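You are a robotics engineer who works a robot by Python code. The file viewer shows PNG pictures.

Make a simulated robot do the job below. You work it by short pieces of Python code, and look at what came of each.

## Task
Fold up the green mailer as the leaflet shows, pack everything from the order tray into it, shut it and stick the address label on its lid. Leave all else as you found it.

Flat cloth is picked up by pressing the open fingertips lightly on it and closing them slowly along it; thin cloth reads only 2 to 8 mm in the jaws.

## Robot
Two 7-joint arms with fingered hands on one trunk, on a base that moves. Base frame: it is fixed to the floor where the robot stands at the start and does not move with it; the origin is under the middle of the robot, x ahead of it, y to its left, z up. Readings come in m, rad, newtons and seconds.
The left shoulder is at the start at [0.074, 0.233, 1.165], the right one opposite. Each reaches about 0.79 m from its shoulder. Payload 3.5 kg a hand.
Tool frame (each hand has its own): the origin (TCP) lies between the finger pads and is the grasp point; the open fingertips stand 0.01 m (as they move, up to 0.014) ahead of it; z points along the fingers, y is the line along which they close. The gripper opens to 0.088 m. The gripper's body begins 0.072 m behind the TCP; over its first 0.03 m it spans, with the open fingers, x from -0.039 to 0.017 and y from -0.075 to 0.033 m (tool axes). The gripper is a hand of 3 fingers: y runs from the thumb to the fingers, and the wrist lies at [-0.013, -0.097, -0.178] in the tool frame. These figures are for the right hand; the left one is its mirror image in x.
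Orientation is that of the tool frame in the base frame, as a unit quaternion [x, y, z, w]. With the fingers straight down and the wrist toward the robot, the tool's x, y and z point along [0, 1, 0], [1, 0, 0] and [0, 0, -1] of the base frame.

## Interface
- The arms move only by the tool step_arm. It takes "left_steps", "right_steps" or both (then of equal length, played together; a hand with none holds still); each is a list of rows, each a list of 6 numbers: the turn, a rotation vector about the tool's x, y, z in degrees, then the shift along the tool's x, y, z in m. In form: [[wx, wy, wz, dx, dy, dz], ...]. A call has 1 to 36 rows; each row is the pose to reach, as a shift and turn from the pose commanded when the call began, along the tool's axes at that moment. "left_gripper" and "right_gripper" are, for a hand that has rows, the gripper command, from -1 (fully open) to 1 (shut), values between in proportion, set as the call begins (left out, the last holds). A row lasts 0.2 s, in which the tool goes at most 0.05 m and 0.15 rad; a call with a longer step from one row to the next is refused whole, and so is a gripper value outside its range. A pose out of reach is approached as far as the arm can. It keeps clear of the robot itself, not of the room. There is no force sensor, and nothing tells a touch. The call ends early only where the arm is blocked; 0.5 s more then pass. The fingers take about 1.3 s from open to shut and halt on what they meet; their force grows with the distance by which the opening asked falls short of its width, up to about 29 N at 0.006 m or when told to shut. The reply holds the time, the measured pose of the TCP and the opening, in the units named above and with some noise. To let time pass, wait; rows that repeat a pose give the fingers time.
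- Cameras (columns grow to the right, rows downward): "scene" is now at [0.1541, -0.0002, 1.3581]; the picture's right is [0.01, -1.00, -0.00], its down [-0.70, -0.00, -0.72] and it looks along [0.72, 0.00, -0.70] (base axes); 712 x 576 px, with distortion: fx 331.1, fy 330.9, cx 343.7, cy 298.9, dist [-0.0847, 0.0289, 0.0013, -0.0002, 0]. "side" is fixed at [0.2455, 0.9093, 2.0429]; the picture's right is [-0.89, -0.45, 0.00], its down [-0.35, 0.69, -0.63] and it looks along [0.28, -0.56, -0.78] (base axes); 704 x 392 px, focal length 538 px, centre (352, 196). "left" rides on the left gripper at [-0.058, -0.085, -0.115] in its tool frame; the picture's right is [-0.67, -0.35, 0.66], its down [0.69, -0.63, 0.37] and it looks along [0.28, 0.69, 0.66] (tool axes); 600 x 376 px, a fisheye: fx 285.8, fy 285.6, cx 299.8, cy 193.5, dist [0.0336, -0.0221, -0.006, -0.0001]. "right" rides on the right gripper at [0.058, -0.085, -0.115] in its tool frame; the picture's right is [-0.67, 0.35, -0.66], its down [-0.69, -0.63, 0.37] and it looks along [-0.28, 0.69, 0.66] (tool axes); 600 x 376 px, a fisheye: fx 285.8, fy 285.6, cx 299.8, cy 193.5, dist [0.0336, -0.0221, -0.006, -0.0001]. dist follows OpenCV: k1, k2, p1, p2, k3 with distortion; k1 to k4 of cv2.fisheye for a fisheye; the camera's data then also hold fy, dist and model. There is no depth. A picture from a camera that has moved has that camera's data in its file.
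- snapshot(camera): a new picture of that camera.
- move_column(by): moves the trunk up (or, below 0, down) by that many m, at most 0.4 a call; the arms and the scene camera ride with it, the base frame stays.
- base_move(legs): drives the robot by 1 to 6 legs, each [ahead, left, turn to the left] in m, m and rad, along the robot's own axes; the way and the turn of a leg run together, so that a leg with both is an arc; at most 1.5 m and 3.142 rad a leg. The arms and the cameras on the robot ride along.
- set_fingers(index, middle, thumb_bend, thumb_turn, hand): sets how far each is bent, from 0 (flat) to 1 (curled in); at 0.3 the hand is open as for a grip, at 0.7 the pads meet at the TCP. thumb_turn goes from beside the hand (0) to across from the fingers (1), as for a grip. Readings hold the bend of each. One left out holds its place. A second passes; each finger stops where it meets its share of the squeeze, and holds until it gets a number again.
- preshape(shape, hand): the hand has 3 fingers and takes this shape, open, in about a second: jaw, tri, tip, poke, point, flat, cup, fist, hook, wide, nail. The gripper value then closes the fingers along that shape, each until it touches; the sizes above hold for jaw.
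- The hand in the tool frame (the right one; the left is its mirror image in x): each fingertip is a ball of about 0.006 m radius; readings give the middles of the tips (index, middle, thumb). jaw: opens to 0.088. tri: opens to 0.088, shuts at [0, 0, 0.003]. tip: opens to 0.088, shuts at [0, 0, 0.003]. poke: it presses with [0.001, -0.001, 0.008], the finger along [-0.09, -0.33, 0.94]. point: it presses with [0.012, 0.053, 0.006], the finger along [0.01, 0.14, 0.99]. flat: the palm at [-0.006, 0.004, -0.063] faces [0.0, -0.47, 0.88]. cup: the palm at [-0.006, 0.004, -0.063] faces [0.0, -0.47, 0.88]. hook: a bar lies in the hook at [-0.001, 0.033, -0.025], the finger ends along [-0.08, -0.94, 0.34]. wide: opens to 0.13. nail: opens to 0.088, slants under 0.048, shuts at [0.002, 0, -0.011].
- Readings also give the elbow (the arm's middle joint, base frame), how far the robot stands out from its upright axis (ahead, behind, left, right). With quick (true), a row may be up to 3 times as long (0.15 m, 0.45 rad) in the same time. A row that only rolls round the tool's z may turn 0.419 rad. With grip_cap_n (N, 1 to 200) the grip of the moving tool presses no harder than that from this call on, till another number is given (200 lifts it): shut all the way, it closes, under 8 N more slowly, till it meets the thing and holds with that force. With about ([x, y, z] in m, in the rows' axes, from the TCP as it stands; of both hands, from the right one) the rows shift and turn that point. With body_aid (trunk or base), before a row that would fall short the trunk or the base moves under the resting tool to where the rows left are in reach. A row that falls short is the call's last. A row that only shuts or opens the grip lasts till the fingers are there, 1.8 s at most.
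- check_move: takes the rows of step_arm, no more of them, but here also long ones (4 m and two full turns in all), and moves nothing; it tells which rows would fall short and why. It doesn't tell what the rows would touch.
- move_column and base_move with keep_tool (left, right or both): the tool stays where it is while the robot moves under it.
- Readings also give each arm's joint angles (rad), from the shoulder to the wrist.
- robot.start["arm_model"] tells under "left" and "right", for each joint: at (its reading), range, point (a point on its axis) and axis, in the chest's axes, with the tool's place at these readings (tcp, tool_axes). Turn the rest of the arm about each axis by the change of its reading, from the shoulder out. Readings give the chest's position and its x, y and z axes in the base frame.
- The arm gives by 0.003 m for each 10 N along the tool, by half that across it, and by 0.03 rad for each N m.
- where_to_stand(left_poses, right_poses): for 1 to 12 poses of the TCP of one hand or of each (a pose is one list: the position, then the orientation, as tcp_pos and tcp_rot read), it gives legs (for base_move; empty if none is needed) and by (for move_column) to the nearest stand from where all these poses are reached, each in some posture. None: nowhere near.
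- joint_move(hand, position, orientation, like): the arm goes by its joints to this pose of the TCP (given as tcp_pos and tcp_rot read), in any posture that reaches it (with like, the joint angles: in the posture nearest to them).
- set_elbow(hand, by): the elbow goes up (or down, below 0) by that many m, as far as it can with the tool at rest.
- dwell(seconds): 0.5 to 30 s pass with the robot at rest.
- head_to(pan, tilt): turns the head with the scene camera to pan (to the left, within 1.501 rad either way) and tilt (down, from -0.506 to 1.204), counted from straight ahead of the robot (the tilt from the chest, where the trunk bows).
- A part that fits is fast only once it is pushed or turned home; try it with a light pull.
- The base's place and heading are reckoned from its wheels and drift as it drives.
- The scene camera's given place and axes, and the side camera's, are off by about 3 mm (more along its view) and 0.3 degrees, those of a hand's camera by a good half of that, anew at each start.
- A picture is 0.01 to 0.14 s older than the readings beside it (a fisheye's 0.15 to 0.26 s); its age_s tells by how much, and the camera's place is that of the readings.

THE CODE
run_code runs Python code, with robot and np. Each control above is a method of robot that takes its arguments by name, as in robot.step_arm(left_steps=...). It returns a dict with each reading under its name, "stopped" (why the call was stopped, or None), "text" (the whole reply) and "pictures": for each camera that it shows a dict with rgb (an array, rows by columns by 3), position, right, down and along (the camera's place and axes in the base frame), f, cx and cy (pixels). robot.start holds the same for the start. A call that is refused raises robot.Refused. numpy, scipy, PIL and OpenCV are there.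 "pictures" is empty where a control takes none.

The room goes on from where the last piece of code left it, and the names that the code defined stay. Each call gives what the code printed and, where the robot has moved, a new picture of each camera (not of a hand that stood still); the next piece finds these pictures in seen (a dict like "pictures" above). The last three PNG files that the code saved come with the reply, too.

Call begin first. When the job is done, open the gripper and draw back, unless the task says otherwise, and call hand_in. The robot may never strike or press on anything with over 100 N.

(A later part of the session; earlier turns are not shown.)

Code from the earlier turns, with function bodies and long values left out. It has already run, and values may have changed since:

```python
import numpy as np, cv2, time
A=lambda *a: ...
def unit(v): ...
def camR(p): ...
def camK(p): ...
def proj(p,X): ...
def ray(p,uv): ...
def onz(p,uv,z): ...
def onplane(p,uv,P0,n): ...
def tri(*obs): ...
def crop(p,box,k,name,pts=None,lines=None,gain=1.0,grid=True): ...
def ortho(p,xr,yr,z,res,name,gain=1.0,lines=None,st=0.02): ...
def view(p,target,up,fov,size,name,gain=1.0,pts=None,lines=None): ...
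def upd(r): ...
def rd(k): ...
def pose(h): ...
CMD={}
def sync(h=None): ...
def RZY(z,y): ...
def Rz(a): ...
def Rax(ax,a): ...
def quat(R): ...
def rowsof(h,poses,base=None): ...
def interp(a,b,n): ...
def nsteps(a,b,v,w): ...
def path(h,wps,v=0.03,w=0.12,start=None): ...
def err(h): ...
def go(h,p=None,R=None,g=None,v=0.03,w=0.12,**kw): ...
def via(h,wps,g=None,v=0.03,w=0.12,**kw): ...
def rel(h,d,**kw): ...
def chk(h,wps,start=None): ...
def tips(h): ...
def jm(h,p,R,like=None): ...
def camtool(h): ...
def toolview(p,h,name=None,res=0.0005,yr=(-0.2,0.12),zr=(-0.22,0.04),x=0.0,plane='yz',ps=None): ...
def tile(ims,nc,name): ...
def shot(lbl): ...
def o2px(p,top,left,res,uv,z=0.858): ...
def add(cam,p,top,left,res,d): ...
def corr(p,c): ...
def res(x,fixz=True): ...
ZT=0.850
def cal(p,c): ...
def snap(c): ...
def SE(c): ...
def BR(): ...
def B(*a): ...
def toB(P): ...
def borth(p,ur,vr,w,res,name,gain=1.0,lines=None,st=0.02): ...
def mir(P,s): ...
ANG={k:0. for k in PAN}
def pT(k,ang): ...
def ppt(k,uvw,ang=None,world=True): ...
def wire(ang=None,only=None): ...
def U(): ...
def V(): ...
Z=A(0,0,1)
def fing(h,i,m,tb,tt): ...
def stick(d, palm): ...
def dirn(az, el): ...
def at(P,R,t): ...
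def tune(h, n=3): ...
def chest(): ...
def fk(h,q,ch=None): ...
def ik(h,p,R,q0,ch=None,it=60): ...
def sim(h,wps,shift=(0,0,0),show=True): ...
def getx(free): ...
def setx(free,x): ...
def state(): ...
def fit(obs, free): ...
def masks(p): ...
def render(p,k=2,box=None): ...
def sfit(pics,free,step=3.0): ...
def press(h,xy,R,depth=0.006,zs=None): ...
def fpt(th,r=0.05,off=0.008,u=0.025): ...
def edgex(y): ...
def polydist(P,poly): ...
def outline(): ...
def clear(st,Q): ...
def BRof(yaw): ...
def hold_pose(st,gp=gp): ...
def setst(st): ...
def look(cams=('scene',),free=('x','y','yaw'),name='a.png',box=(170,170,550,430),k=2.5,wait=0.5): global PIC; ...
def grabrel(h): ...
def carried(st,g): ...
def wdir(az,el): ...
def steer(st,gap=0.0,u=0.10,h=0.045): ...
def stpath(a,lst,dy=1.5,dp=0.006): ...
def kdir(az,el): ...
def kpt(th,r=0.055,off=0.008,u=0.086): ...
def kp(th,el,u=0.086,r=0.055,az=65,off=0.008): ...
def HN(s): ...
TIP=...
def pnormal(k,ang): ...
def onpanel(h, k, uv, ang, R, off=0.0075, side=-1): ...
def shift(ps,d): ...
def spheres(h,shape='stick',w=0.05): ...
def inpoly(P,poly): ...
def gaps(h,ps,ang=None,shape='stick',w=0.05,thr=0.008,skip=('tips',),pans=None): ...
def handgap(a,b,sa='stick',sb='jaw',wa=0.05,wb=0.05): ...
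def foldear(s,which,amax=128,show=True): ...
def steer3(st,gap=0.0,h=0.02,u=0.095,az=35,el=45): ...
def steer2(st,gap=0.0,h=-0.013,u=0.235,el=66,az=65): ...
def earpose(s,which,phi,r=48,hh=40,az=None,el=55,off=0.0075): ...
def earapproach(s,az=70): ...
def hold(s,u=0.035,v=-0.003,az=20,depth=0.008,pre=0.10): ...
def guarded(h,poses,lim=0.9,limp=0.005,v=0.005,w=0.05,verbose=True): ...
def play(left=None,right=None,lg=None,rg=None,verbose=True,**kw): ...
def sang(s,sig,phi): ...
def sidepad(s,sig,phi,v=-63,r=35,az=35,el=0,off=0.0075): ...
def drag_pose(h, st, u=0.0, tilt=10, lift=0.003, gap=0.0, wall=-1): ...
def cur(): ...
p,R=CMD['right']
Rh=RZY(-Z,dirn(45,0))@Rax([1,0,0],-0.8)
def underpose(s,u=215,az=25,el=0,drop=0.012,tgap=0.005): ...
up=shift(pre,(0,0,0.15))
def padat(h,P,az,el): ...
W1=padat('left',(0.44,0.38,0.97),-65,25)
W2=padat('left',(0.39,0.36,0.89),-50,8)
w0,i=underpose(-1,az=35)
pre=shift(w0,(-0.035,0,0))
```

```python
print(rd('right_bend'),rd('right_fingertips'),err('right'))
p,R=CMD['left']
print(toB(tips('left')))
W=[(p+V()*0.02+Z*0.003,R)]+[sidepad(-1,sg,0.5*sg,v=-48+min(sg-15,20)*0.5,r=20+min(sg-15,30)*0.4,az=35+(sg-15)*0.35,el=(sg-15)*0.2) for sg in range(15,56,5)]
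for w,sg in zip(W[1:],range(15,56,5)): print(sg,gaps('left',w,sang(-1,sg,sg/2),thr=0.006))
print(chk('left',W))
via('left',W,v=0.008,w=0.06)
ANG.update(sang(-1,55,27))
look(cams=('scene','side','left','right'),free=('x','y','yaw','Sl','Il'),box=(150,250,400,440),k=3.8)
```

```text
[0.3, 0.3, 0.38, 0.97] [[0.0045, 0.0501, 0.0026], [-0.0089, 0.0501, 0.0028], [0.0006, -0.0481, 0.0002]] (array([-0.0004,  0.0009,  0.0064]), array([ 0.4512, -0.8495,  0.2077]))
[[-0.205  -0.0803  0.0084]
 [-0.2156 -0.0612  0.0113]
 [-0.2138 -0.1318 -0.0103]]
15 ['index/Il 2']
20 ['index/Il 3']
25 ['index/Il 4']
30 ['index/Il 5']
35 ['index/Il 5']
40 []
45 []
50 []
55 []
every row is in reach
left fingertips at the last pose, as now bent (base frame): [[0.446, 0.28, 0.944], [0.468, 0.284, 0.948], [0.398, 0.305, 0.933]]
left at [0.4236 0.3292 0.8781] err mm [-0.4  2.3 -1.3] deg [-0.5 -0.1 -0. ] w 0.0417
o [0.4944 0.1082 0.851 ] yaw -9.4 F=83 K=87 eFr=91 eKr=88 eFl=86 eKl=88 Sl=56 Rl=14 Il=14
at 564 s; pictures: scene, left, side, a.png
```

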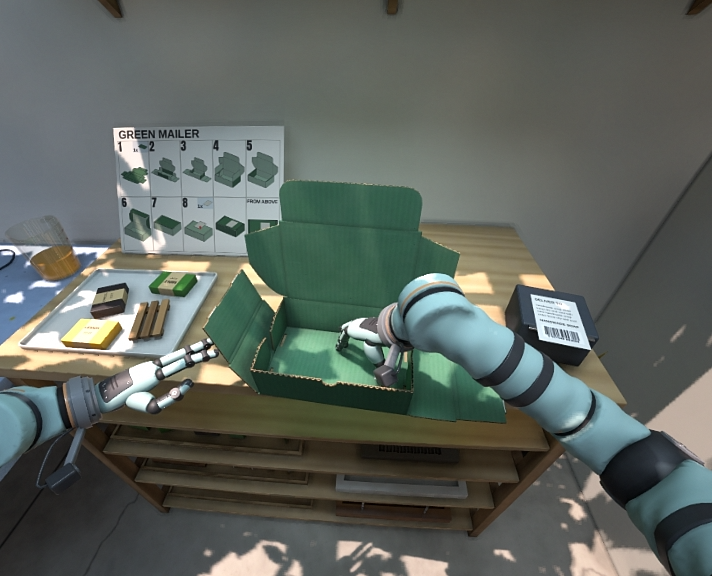

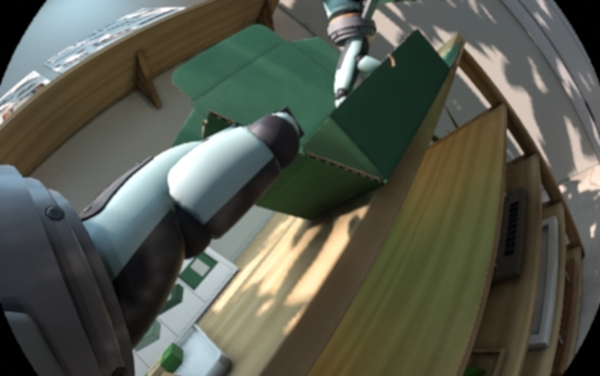

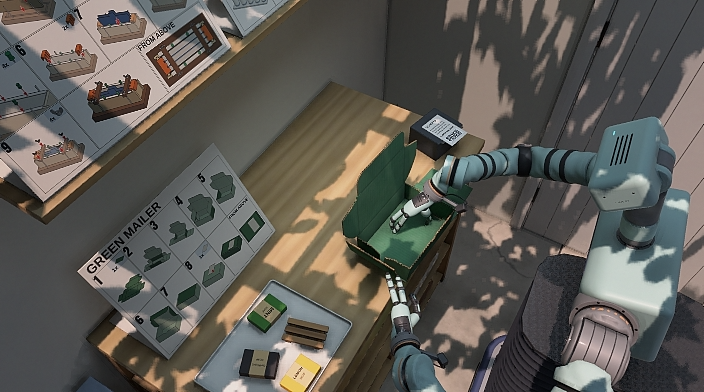

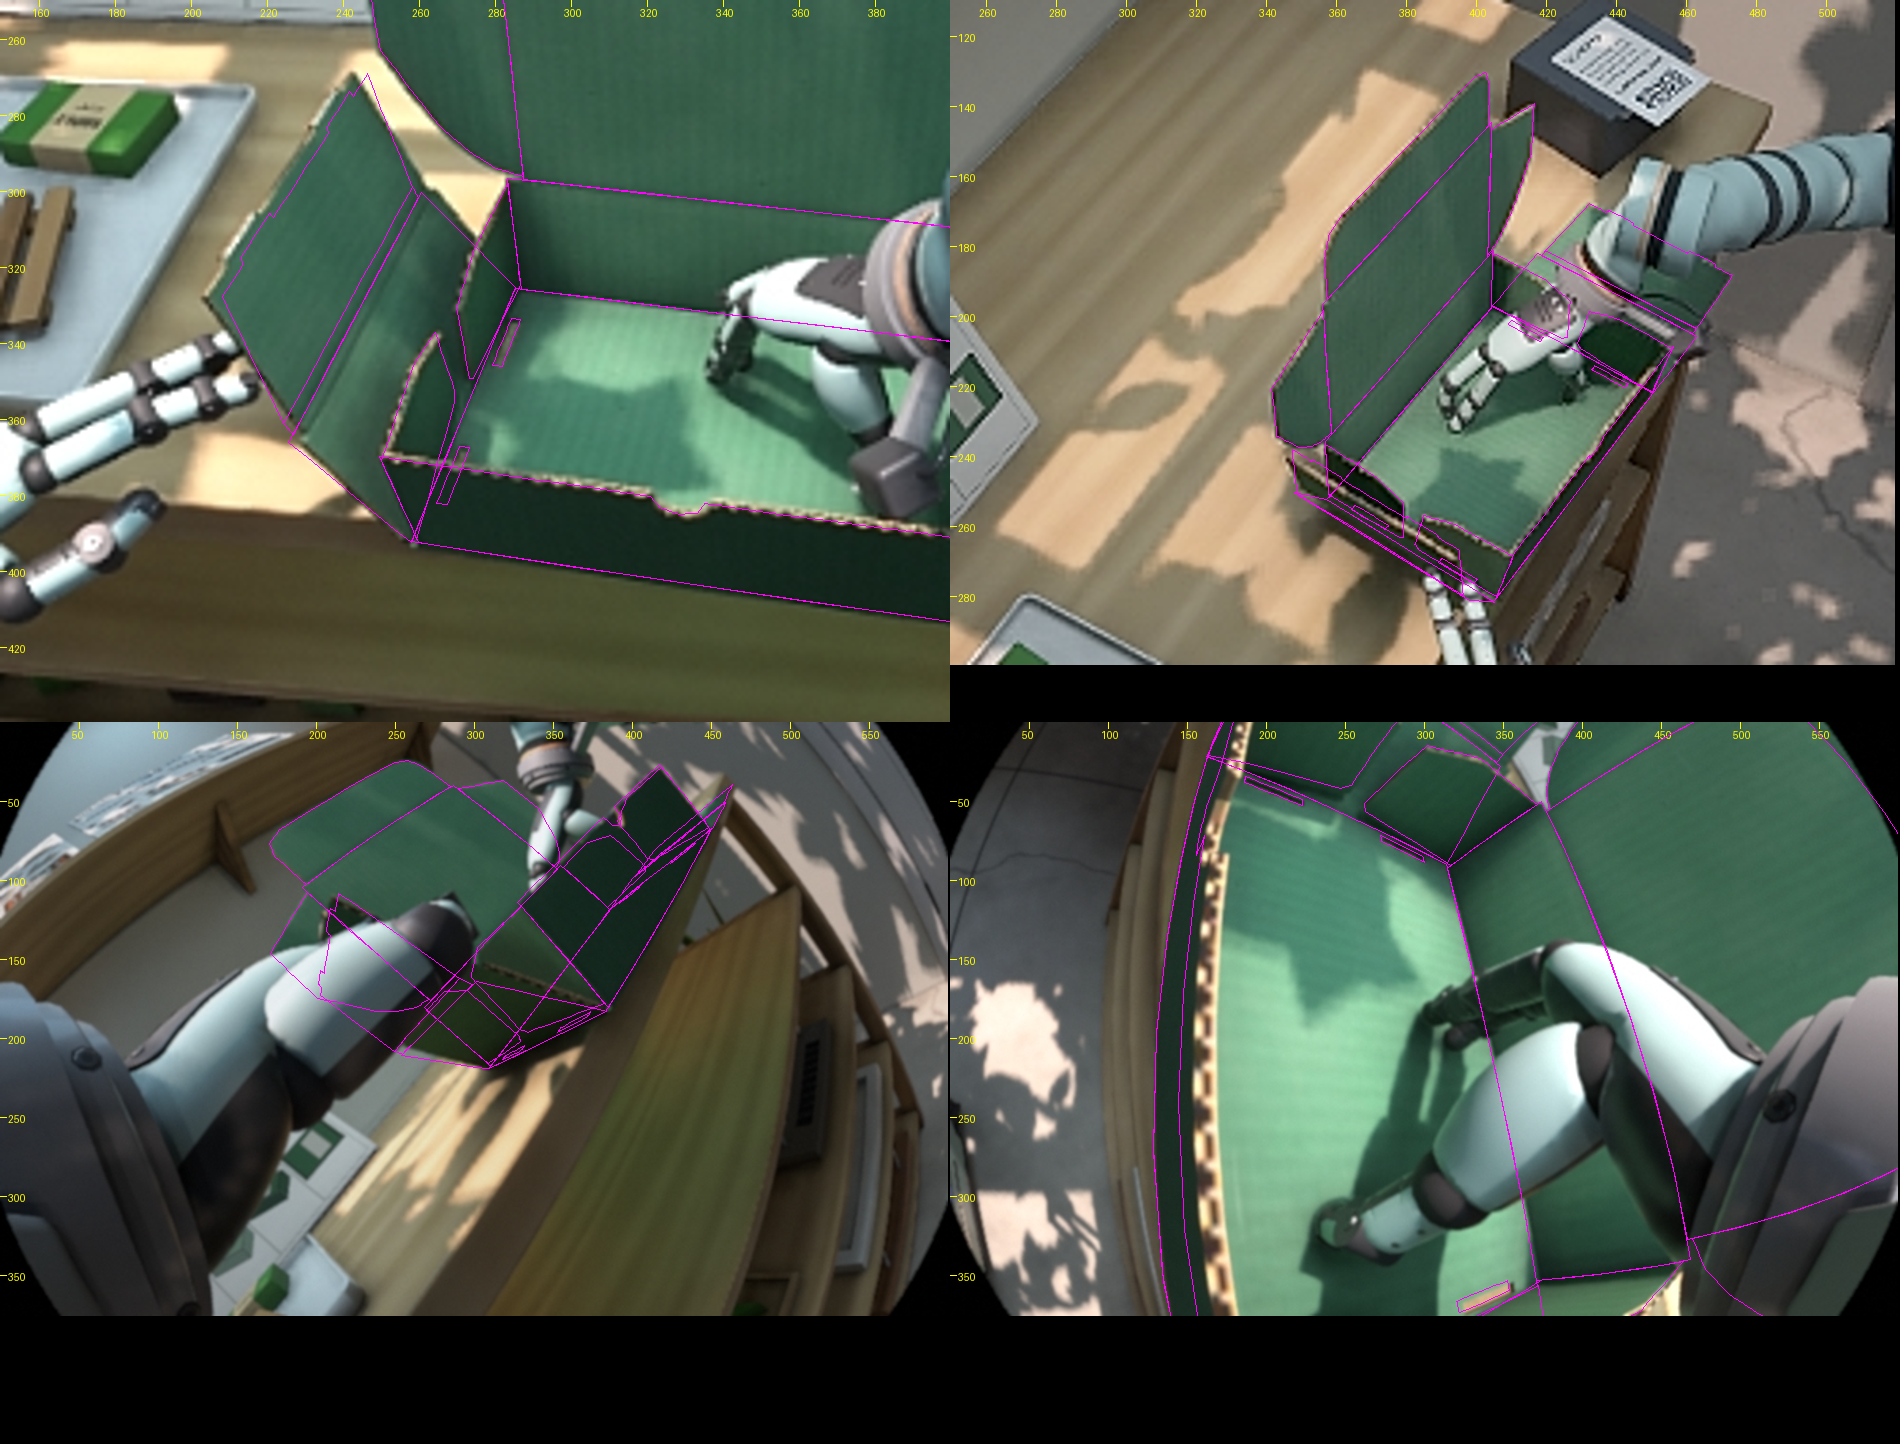

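```python
ANG.update(sang(-1,60,14)); 
fit([(PIC['scene'],'Il',(-259.3,-68.3),(203,328)),(PIC['scene'],'Il',(-259.3,68.3),(242,268.5)),(PIC['scene'],'Sl',(-186,75),(263.5,299)),(PIC['scene'],'Sl',(-186,-75),(228,365))],['Sl','Il'])
def topanel(k,P):
    R,t=pT(k,ANG); return (toB(P)-t)@R*1000
print(topanel('Il',tips('left')[:2]))
def sidepad(s,sig,phi,v=-63,r=35,az=35,el=0,off=0.0075):
    k='r' if s>0 else 'l'
    return onpanel(HN(s),'I'+k,(s*(192.5+r),v),sang(s,sig,phi),stick(dirn(s*az,el),-Z),off)
seq=[(65,16),(70,19),(75,22),(80,26),(85,31),(89,37),(90,45),(90,53),(90,61),(90,70)]
W=[sidepad(-1,sg,ph,v=-58+i*0.5,r=32,az=45+i*2,el=9+i*2.5) for i,(sg,ph) in enumerate(seq)]
for w,(sg,ph) in zip(W,seq): print(sg,ph,gaps('left',w,sang(-1,sg,ph),thr=0.006),handgap(CMD['right'],w,'jaw','stick',0.088),toB(w[0]+w[1]@TIP['left'].mean(0)))
print(toB(tips('left')[:2].mean(0)))
print(chk('left',W))
look(cams=('scene',),free=(),box=(150,250,400,440),k=3.8,wait=0)
```

```text
o [0.4944 0.1082 0.851 ] yaw -9.4 F=83 K=87 eFr=91 eKr=88 eFl=86 eKl=88 Sl=60 Rl=7 Il=5 res [-0.1 -1.4 -0.  -0.2 -0.6  0.   0.2  0.1]
[[-217.7171  -77.0571   -2.6346]
 [-223.3898  -54.2787  -11.2526]]
65 16 [] palm/tips 176 [-0.1631 -0.058   0.0996]
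70 19 [] palm/tips 166 [-0.1523 -0.0575  0.104 ]
75 22 [] palm/tips 155 [-0.1409 -0.057   0.1071]
80 26 [] palm/tips 144 [-0.1285 -0.0565  0.1089]
85 31 [] palm/tips 132 [-0.1154 -0.056   0.109 ]
89 37 [] palm/tips 120 [-0.1036 -0.0555  0.1073]
90 45 [] palm/tips 113 [-0.0968 -0.055   0.1045]
90 53 [] palm/tips 108 [-0.0923 -0.0545  0.1013]
90 61 [] palm/tips 104 [-0.0884 -0.054   0.0978]
90 70 [] palm/tips 99 [-0.085  -0.0535  0.0938]
[-0.1682 -0.0657  0.0915]
every row is in reach
left fingertips at the last pose, as now bent (base frame): [[0.451, 0.207, 0.94], [0.463, 0.195, 0.951], [0.408, 0.241, 0.955]]
at 566 s; pictures: scene, left, side, a.png
```

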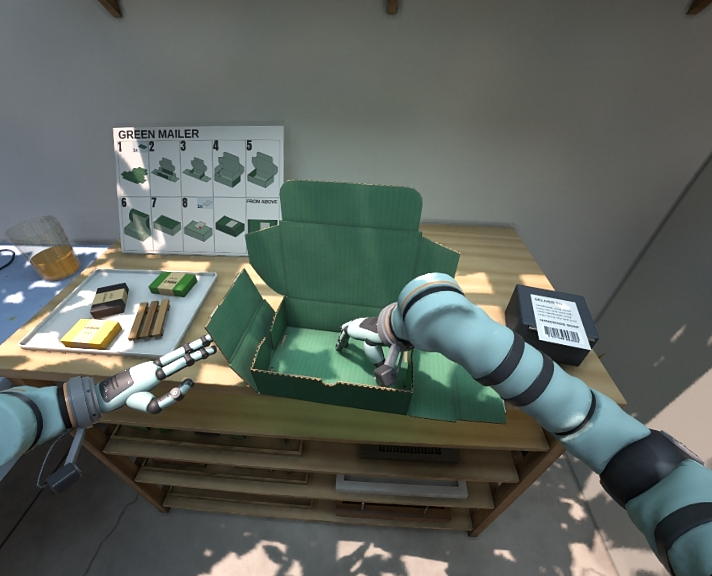

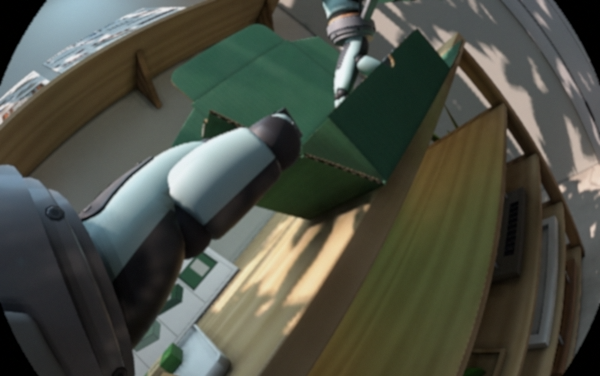

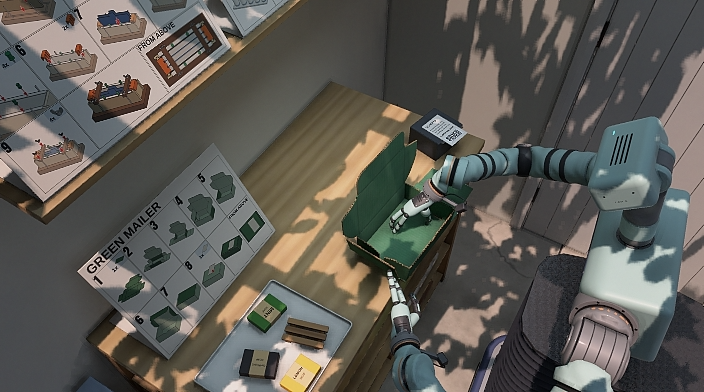

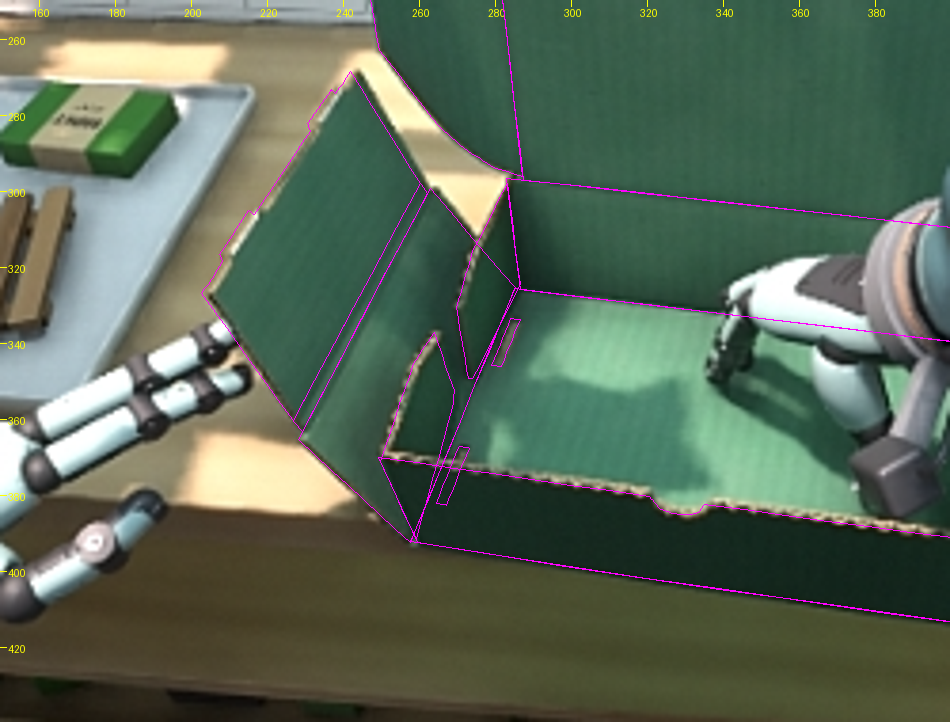

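```python
p,R=CMD['left']
n=-pnormal('Il',ANG)
via('left',[(p+n*0.01-V()*0.004,R),(p+n*0.05-V()*0.006-U()*0.015,R)],v=0.008)
ANG.update(sang(-1,42,4))
look(cams=('scene','side','left','right'),free=('x','y','yaw','Sl'),box=(150,250,400,440),k=3.8)
print(topanel('Il',tips('left')[:2]), rd('left_bend'))
```

```text
left at [0.4259 0.3881 0.8634] err mm [-2.4 -1.6 -0.8] deg [ 0.  -0.1 -0.1] w 0.0404
o [0.495  0.1077 0.851 ] yaw -9.4 F=83 K=87 eFr=91 eKr=88 eFl=86 eKl=88 Sl=41 Rl=2 Il=2
[[-247.065   -82.8985  -14.2743]
 [-253.1705  -64.3041  -19.1625]] [0.0, 0.0, 0.97, 0.04]
at 572 s; pictures: scene, left, side, a.png
```

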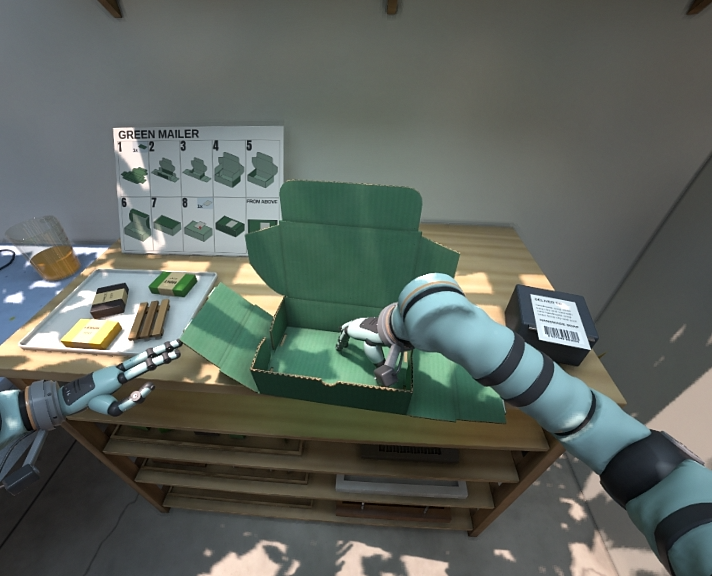

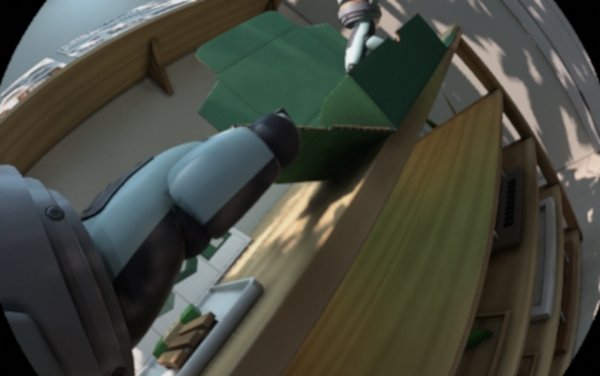

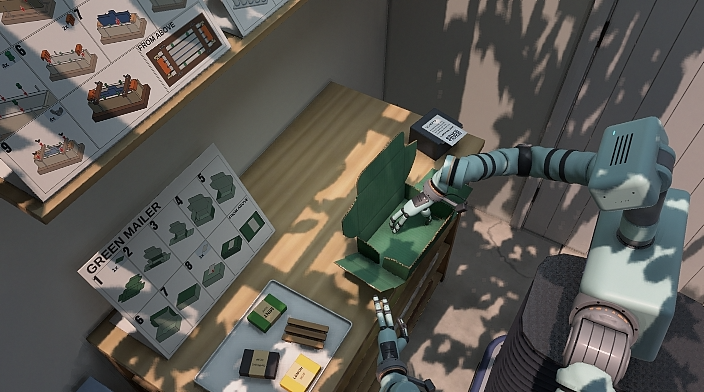

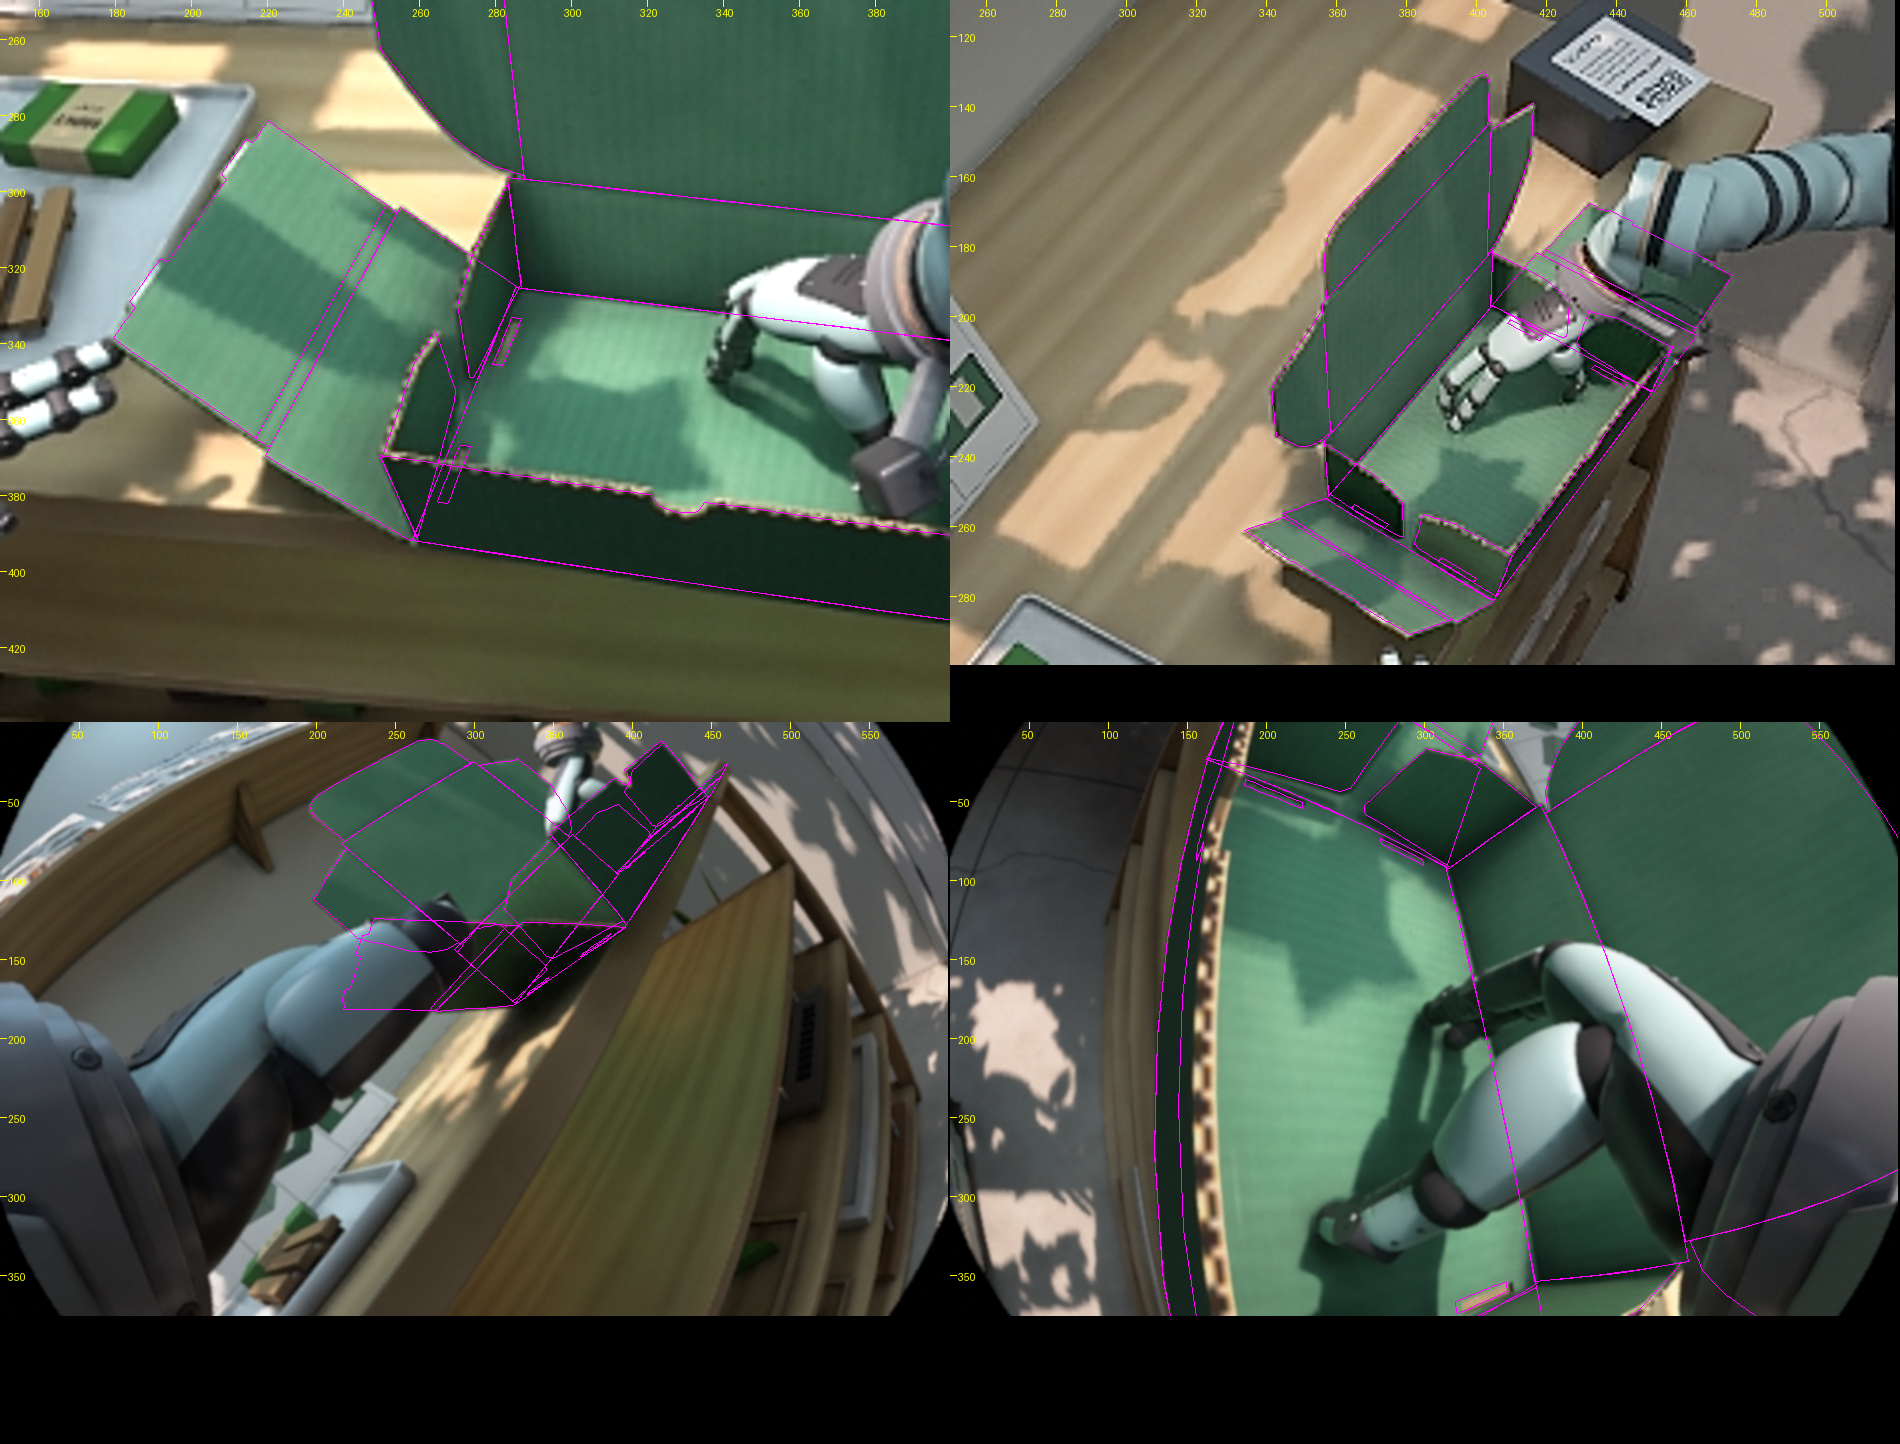

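```python
seq=[(41,4),(47,7),(53,10),(59,13),(65,16),(70,18),(75,21),(80,24),(85,28),(89,34),(90,42),(90,50),(90,58),(90,66),(90,74)]
W=[sidepad(-1,sg,ph,v=-15,r=36,az=58+i*0.7,el=10+i*2.0) for i,(sg,ph) in enumerate(seq)]
a=sidepad(-1,41,4,v=-15,r=42,az=58,el=10,off=0.022)
for ps in path('left',[a],v=0.015): print(gaps('left',ps,thr=0.012,skip=()))
for w,(sg,ph) in zip(W,seq): print(sg,ph,gaps('left',w,sang(-1,sg,ph),thr=0.008),handgap(CMD['right'],w,'jaw','stick',0.088))
print(chk('left',[a]+W))
```

```text
['tips/Il 10']
['tips/Il 11']
[]
[]
[]
41 4 ['index/Il 5'] fing/tips 195
47 7 ['index/Il 6'] fing/tips 189
53 10 ['index/Il 7'] fing/tips 183
59 13 ['index/Il 8'] palm/tips 173
65 16 [] palm/tips 162
70 18 [] palm/tips 152
75 21 [] palm/tips 141
80 24 [] palm/tips 130
85 28 [] palm/tips 118
89 34 [] palm/tips 106
90 42 [] palm/tips 99
90 50 [] palm/tips 94
90 58 [] palm/tips 89
90 66 ['middle/Il 8'] palm/tips 84
90 74 ['middle/Il 7'] palm/tips 80
every row is in reach
left fingertips at the last pose, as now bent (base frame): [[0.482, 0.19, 0.947], [0.503, 0.186, 0.943], [0.45, 0.233, 0.961]]
at 574 s; pictures: scene, side
```

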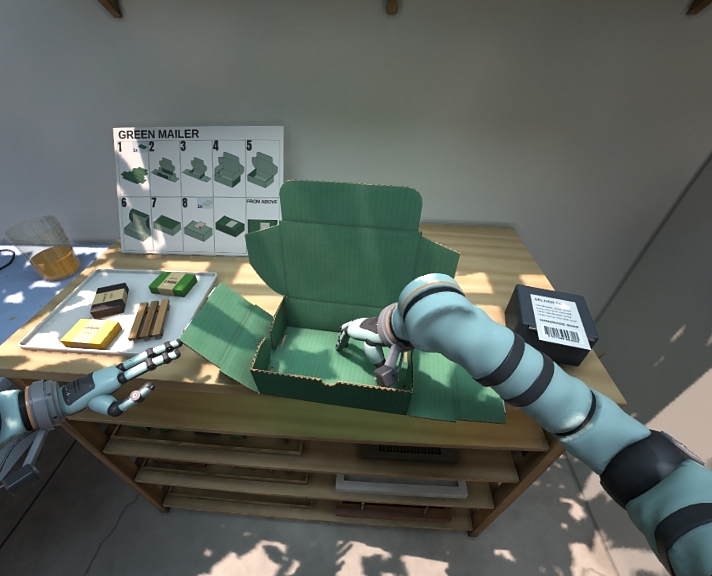

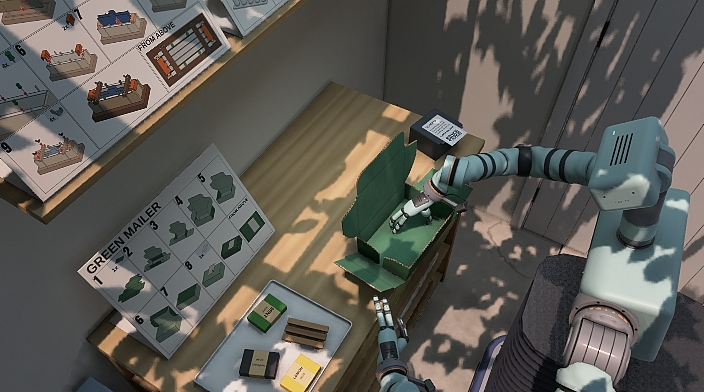

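```python
p,R=CMD['left']
via('left',[(p-pnormal('Il',ANG)*0.005,R),a],v=0.015)
via('left',W[:10],v=0.007,w=0.06)
ANG.update(sang(-1,89,34))
look(cams=('scene','side','left','right'),free=('x','y','yaw'),box=(150,250,400,440),k=3.8)
```

```text
left at [0.4942 0.3802 0.8517] err mm [-0.1  0.2 -0.4] deg [-0.4 -0.1 -0.1] w 0.0405
left at [0.4754 0.2829 0.9189] err mm [-1.2 -0.3 -0.5] deg [-0.5 -0.3 -0.2] w 0.0405
o [0.4952 0.1076 0.851 ] yaw -9.7 F=83 K=87 eFr=91 eKr=88 eFl=86 eKl=88 Sl=89 Rl=17 Il=17
at 583 s; pictures: scene, left, side, a.png
```

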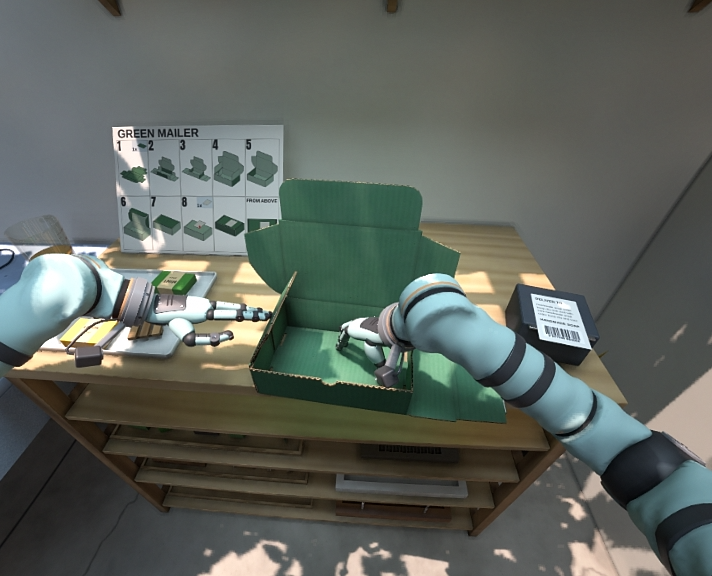

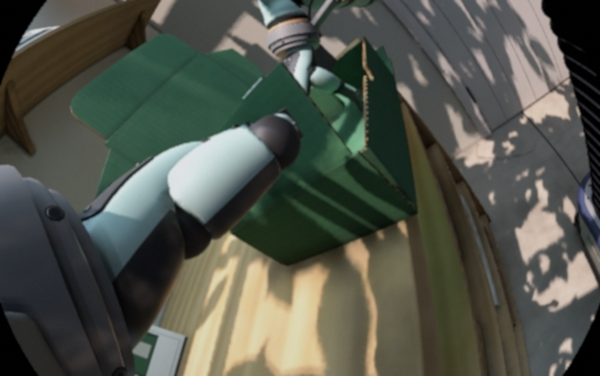

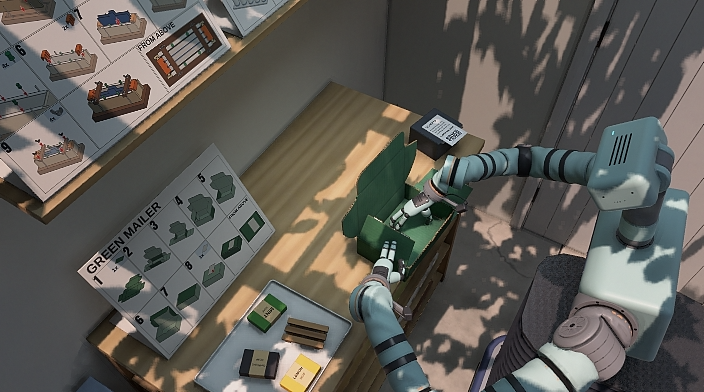

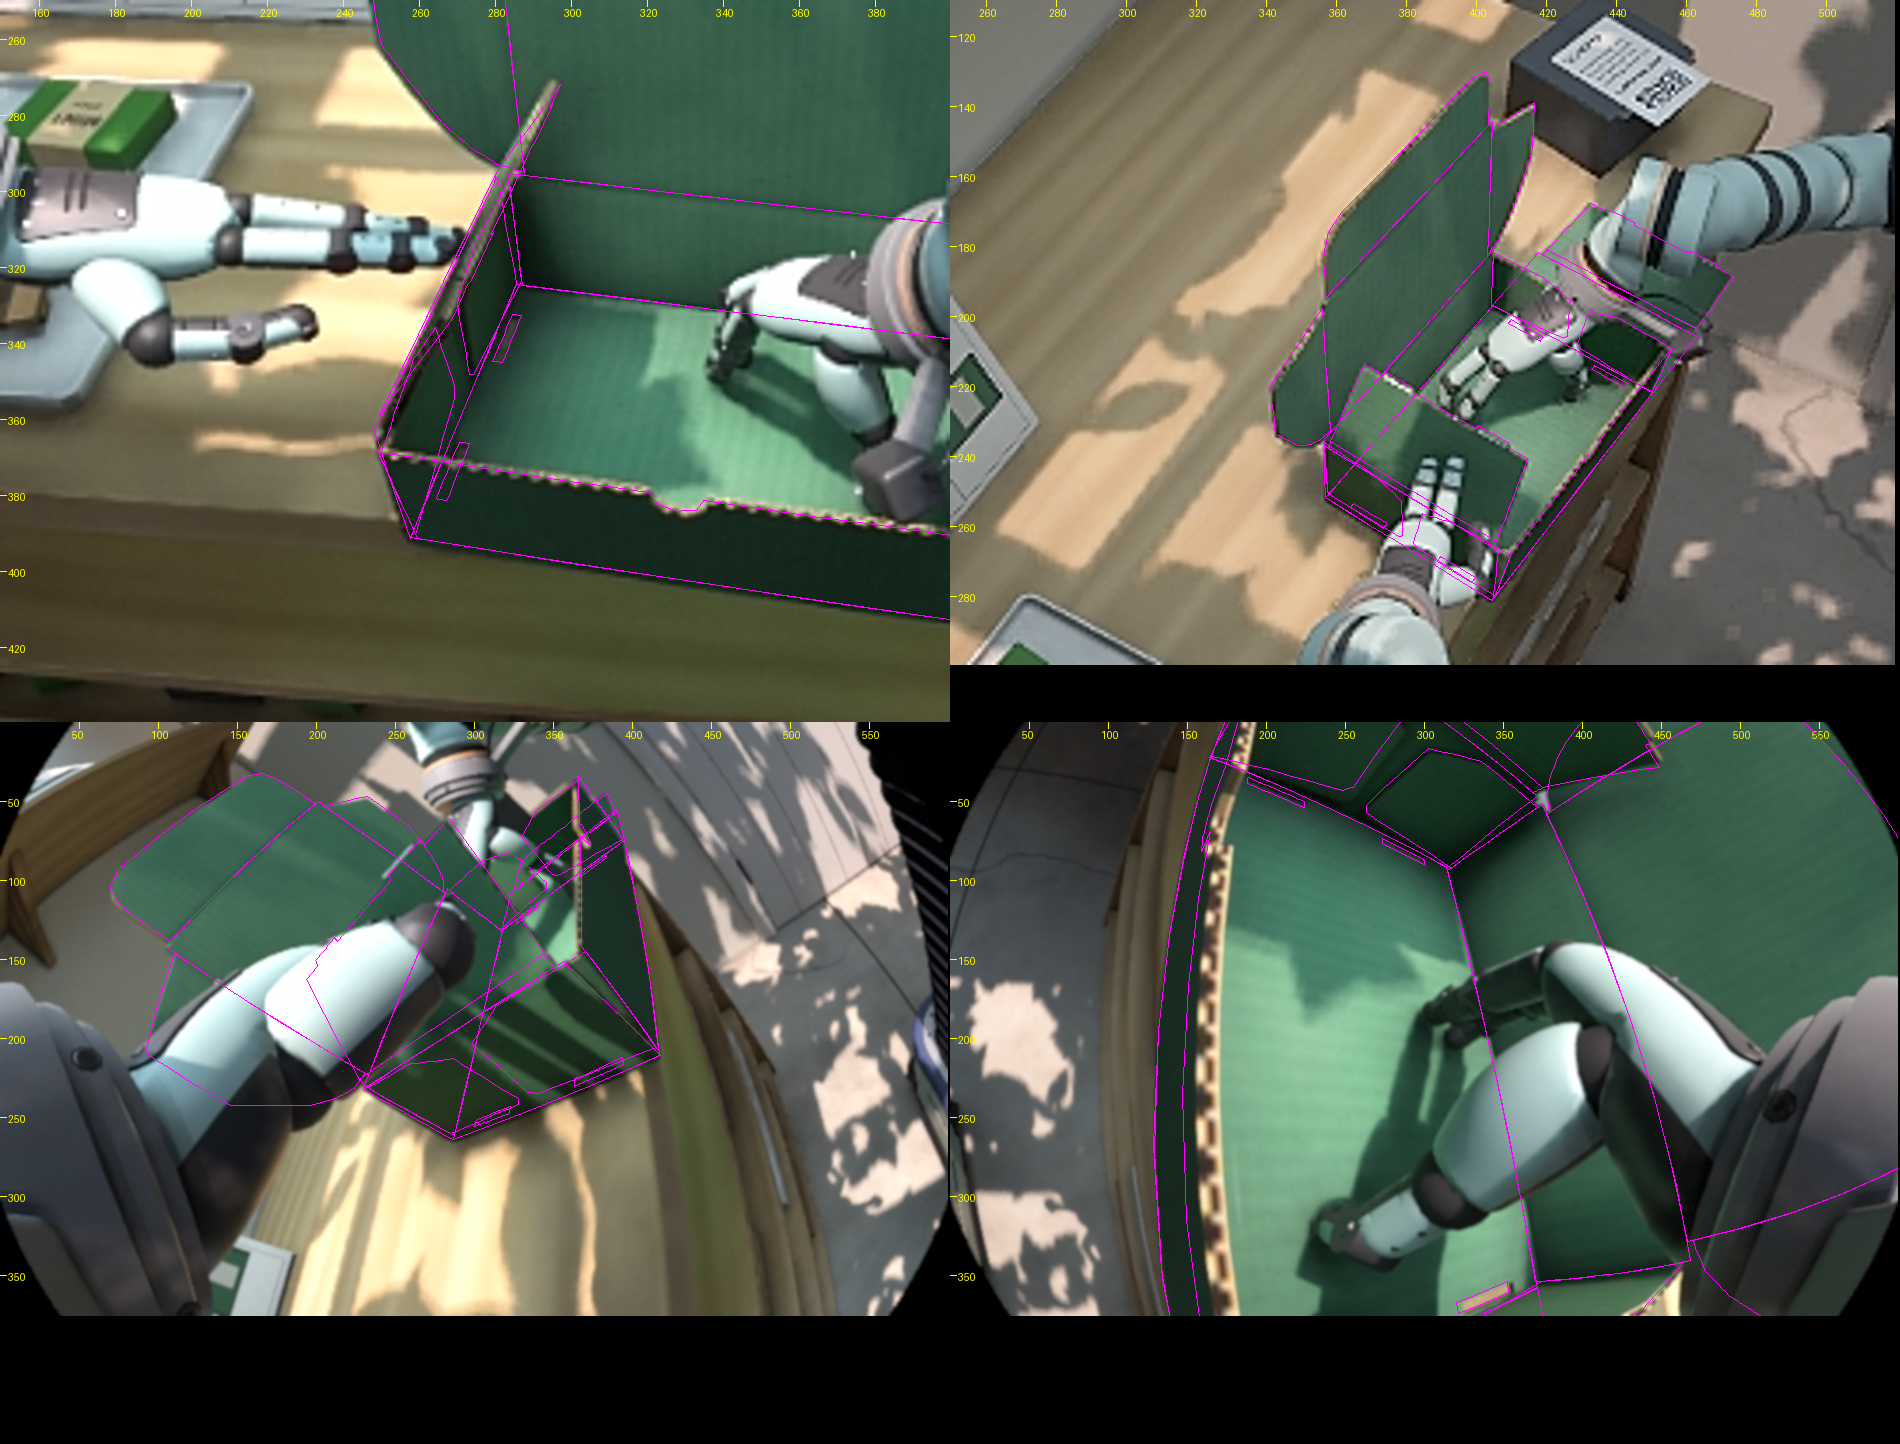

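```python
seq=[(90,ph) for ph in range(42,107,8)]
W=[sidepad(-1,sg,ph,v=-15,r=36,az=64+i*0.8,el=31+i*2.6) for i,(sg,ph) in enumerate(seq)]
for w,(sg,ph) in zip(W,seq): print(sg,ph,gaps('left',w,sang(-1,sg,ph),thr=0.008),handgap(CMD['right'],w,'jaw','stick',0.088),gaps('right',CMD['right'],sang(-1,sg,ph),'jaw',0.088,0.03,(),['Il']))
print(chk('left',W))
guarded('left',W,lim=1.3,limp=0.005,v=0.007)
ANG.update(sang(-1,90,106))
look(cams=('scene','side','left','right'),free=('x','y','yaw'),box=(150,250,400,440),k=3.8)
```

```text
90 42 [] palm/tips 99 ['tips/table -4']
90 50 [] palm/tips 94 ['tips/table -4']
90 58 [] palm/tips 89 ['tips/table -4']
90 66 ['middle/Il 8'] palm/tips 84 ['tips/table -4']
90 74 ['middle/Il 7'] palm/tips 80 ['tips/table -4']
90 82 ['middle/Il 7'] palm/tips 77 ['tips/table -4']
90 90 ['middle/Il 6'] palm/tips 74 ['tips/table -4']
90 98 ['middle/Il 5'] palm/tips 73 ['tips/table -4']
90 106 ['middle/Il 4'] fing/tips 71 ['tips/table -4']
every row is in reach
left fingertips at the last pose, as now bent (base frame): [[0.482, 0.184, 0.927], [0.503, 0.176, 0.926], [0.453, 0.223, 0.953]]
0 [ 0.1 -1.  -0.6] [-0.6 -0.1 -0.1] | 1 [0.2 1.1 0.1] [-0.6 -0.5  0.2] | 2 [ 0.1  1.3 -0.8] [-0.7 -0.3  0.2] | 3 [-0.6 -0.5 -0.2] [-0.9 -0.3  0.2] | 4 [-1.4 -0.2 -0.3] [-0.4 -0.2 -0.1] | 5 [-1.1 -0.8  1. ] [-0.5 -0.5  0. ] | 6 [-1.3 -1.1 -0.4] [-0.3 -0.4 -0.1] | 7 [-0.3 -0.6  0.1] [-0.4 -0.4 -0.1] | 8 [ 1.3 -1.5 -0.1] [-0.4 -0.3 -0. ] | 
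o [0.4941 0.1085 0.851 ] yaw -9.7 F=83 K=87 eFr=91 eKr=88 eFl=86 eKl=88 Sl=90 Rl=53 Il=53
at 593 s; pictures: scene, left, side, a.png
```

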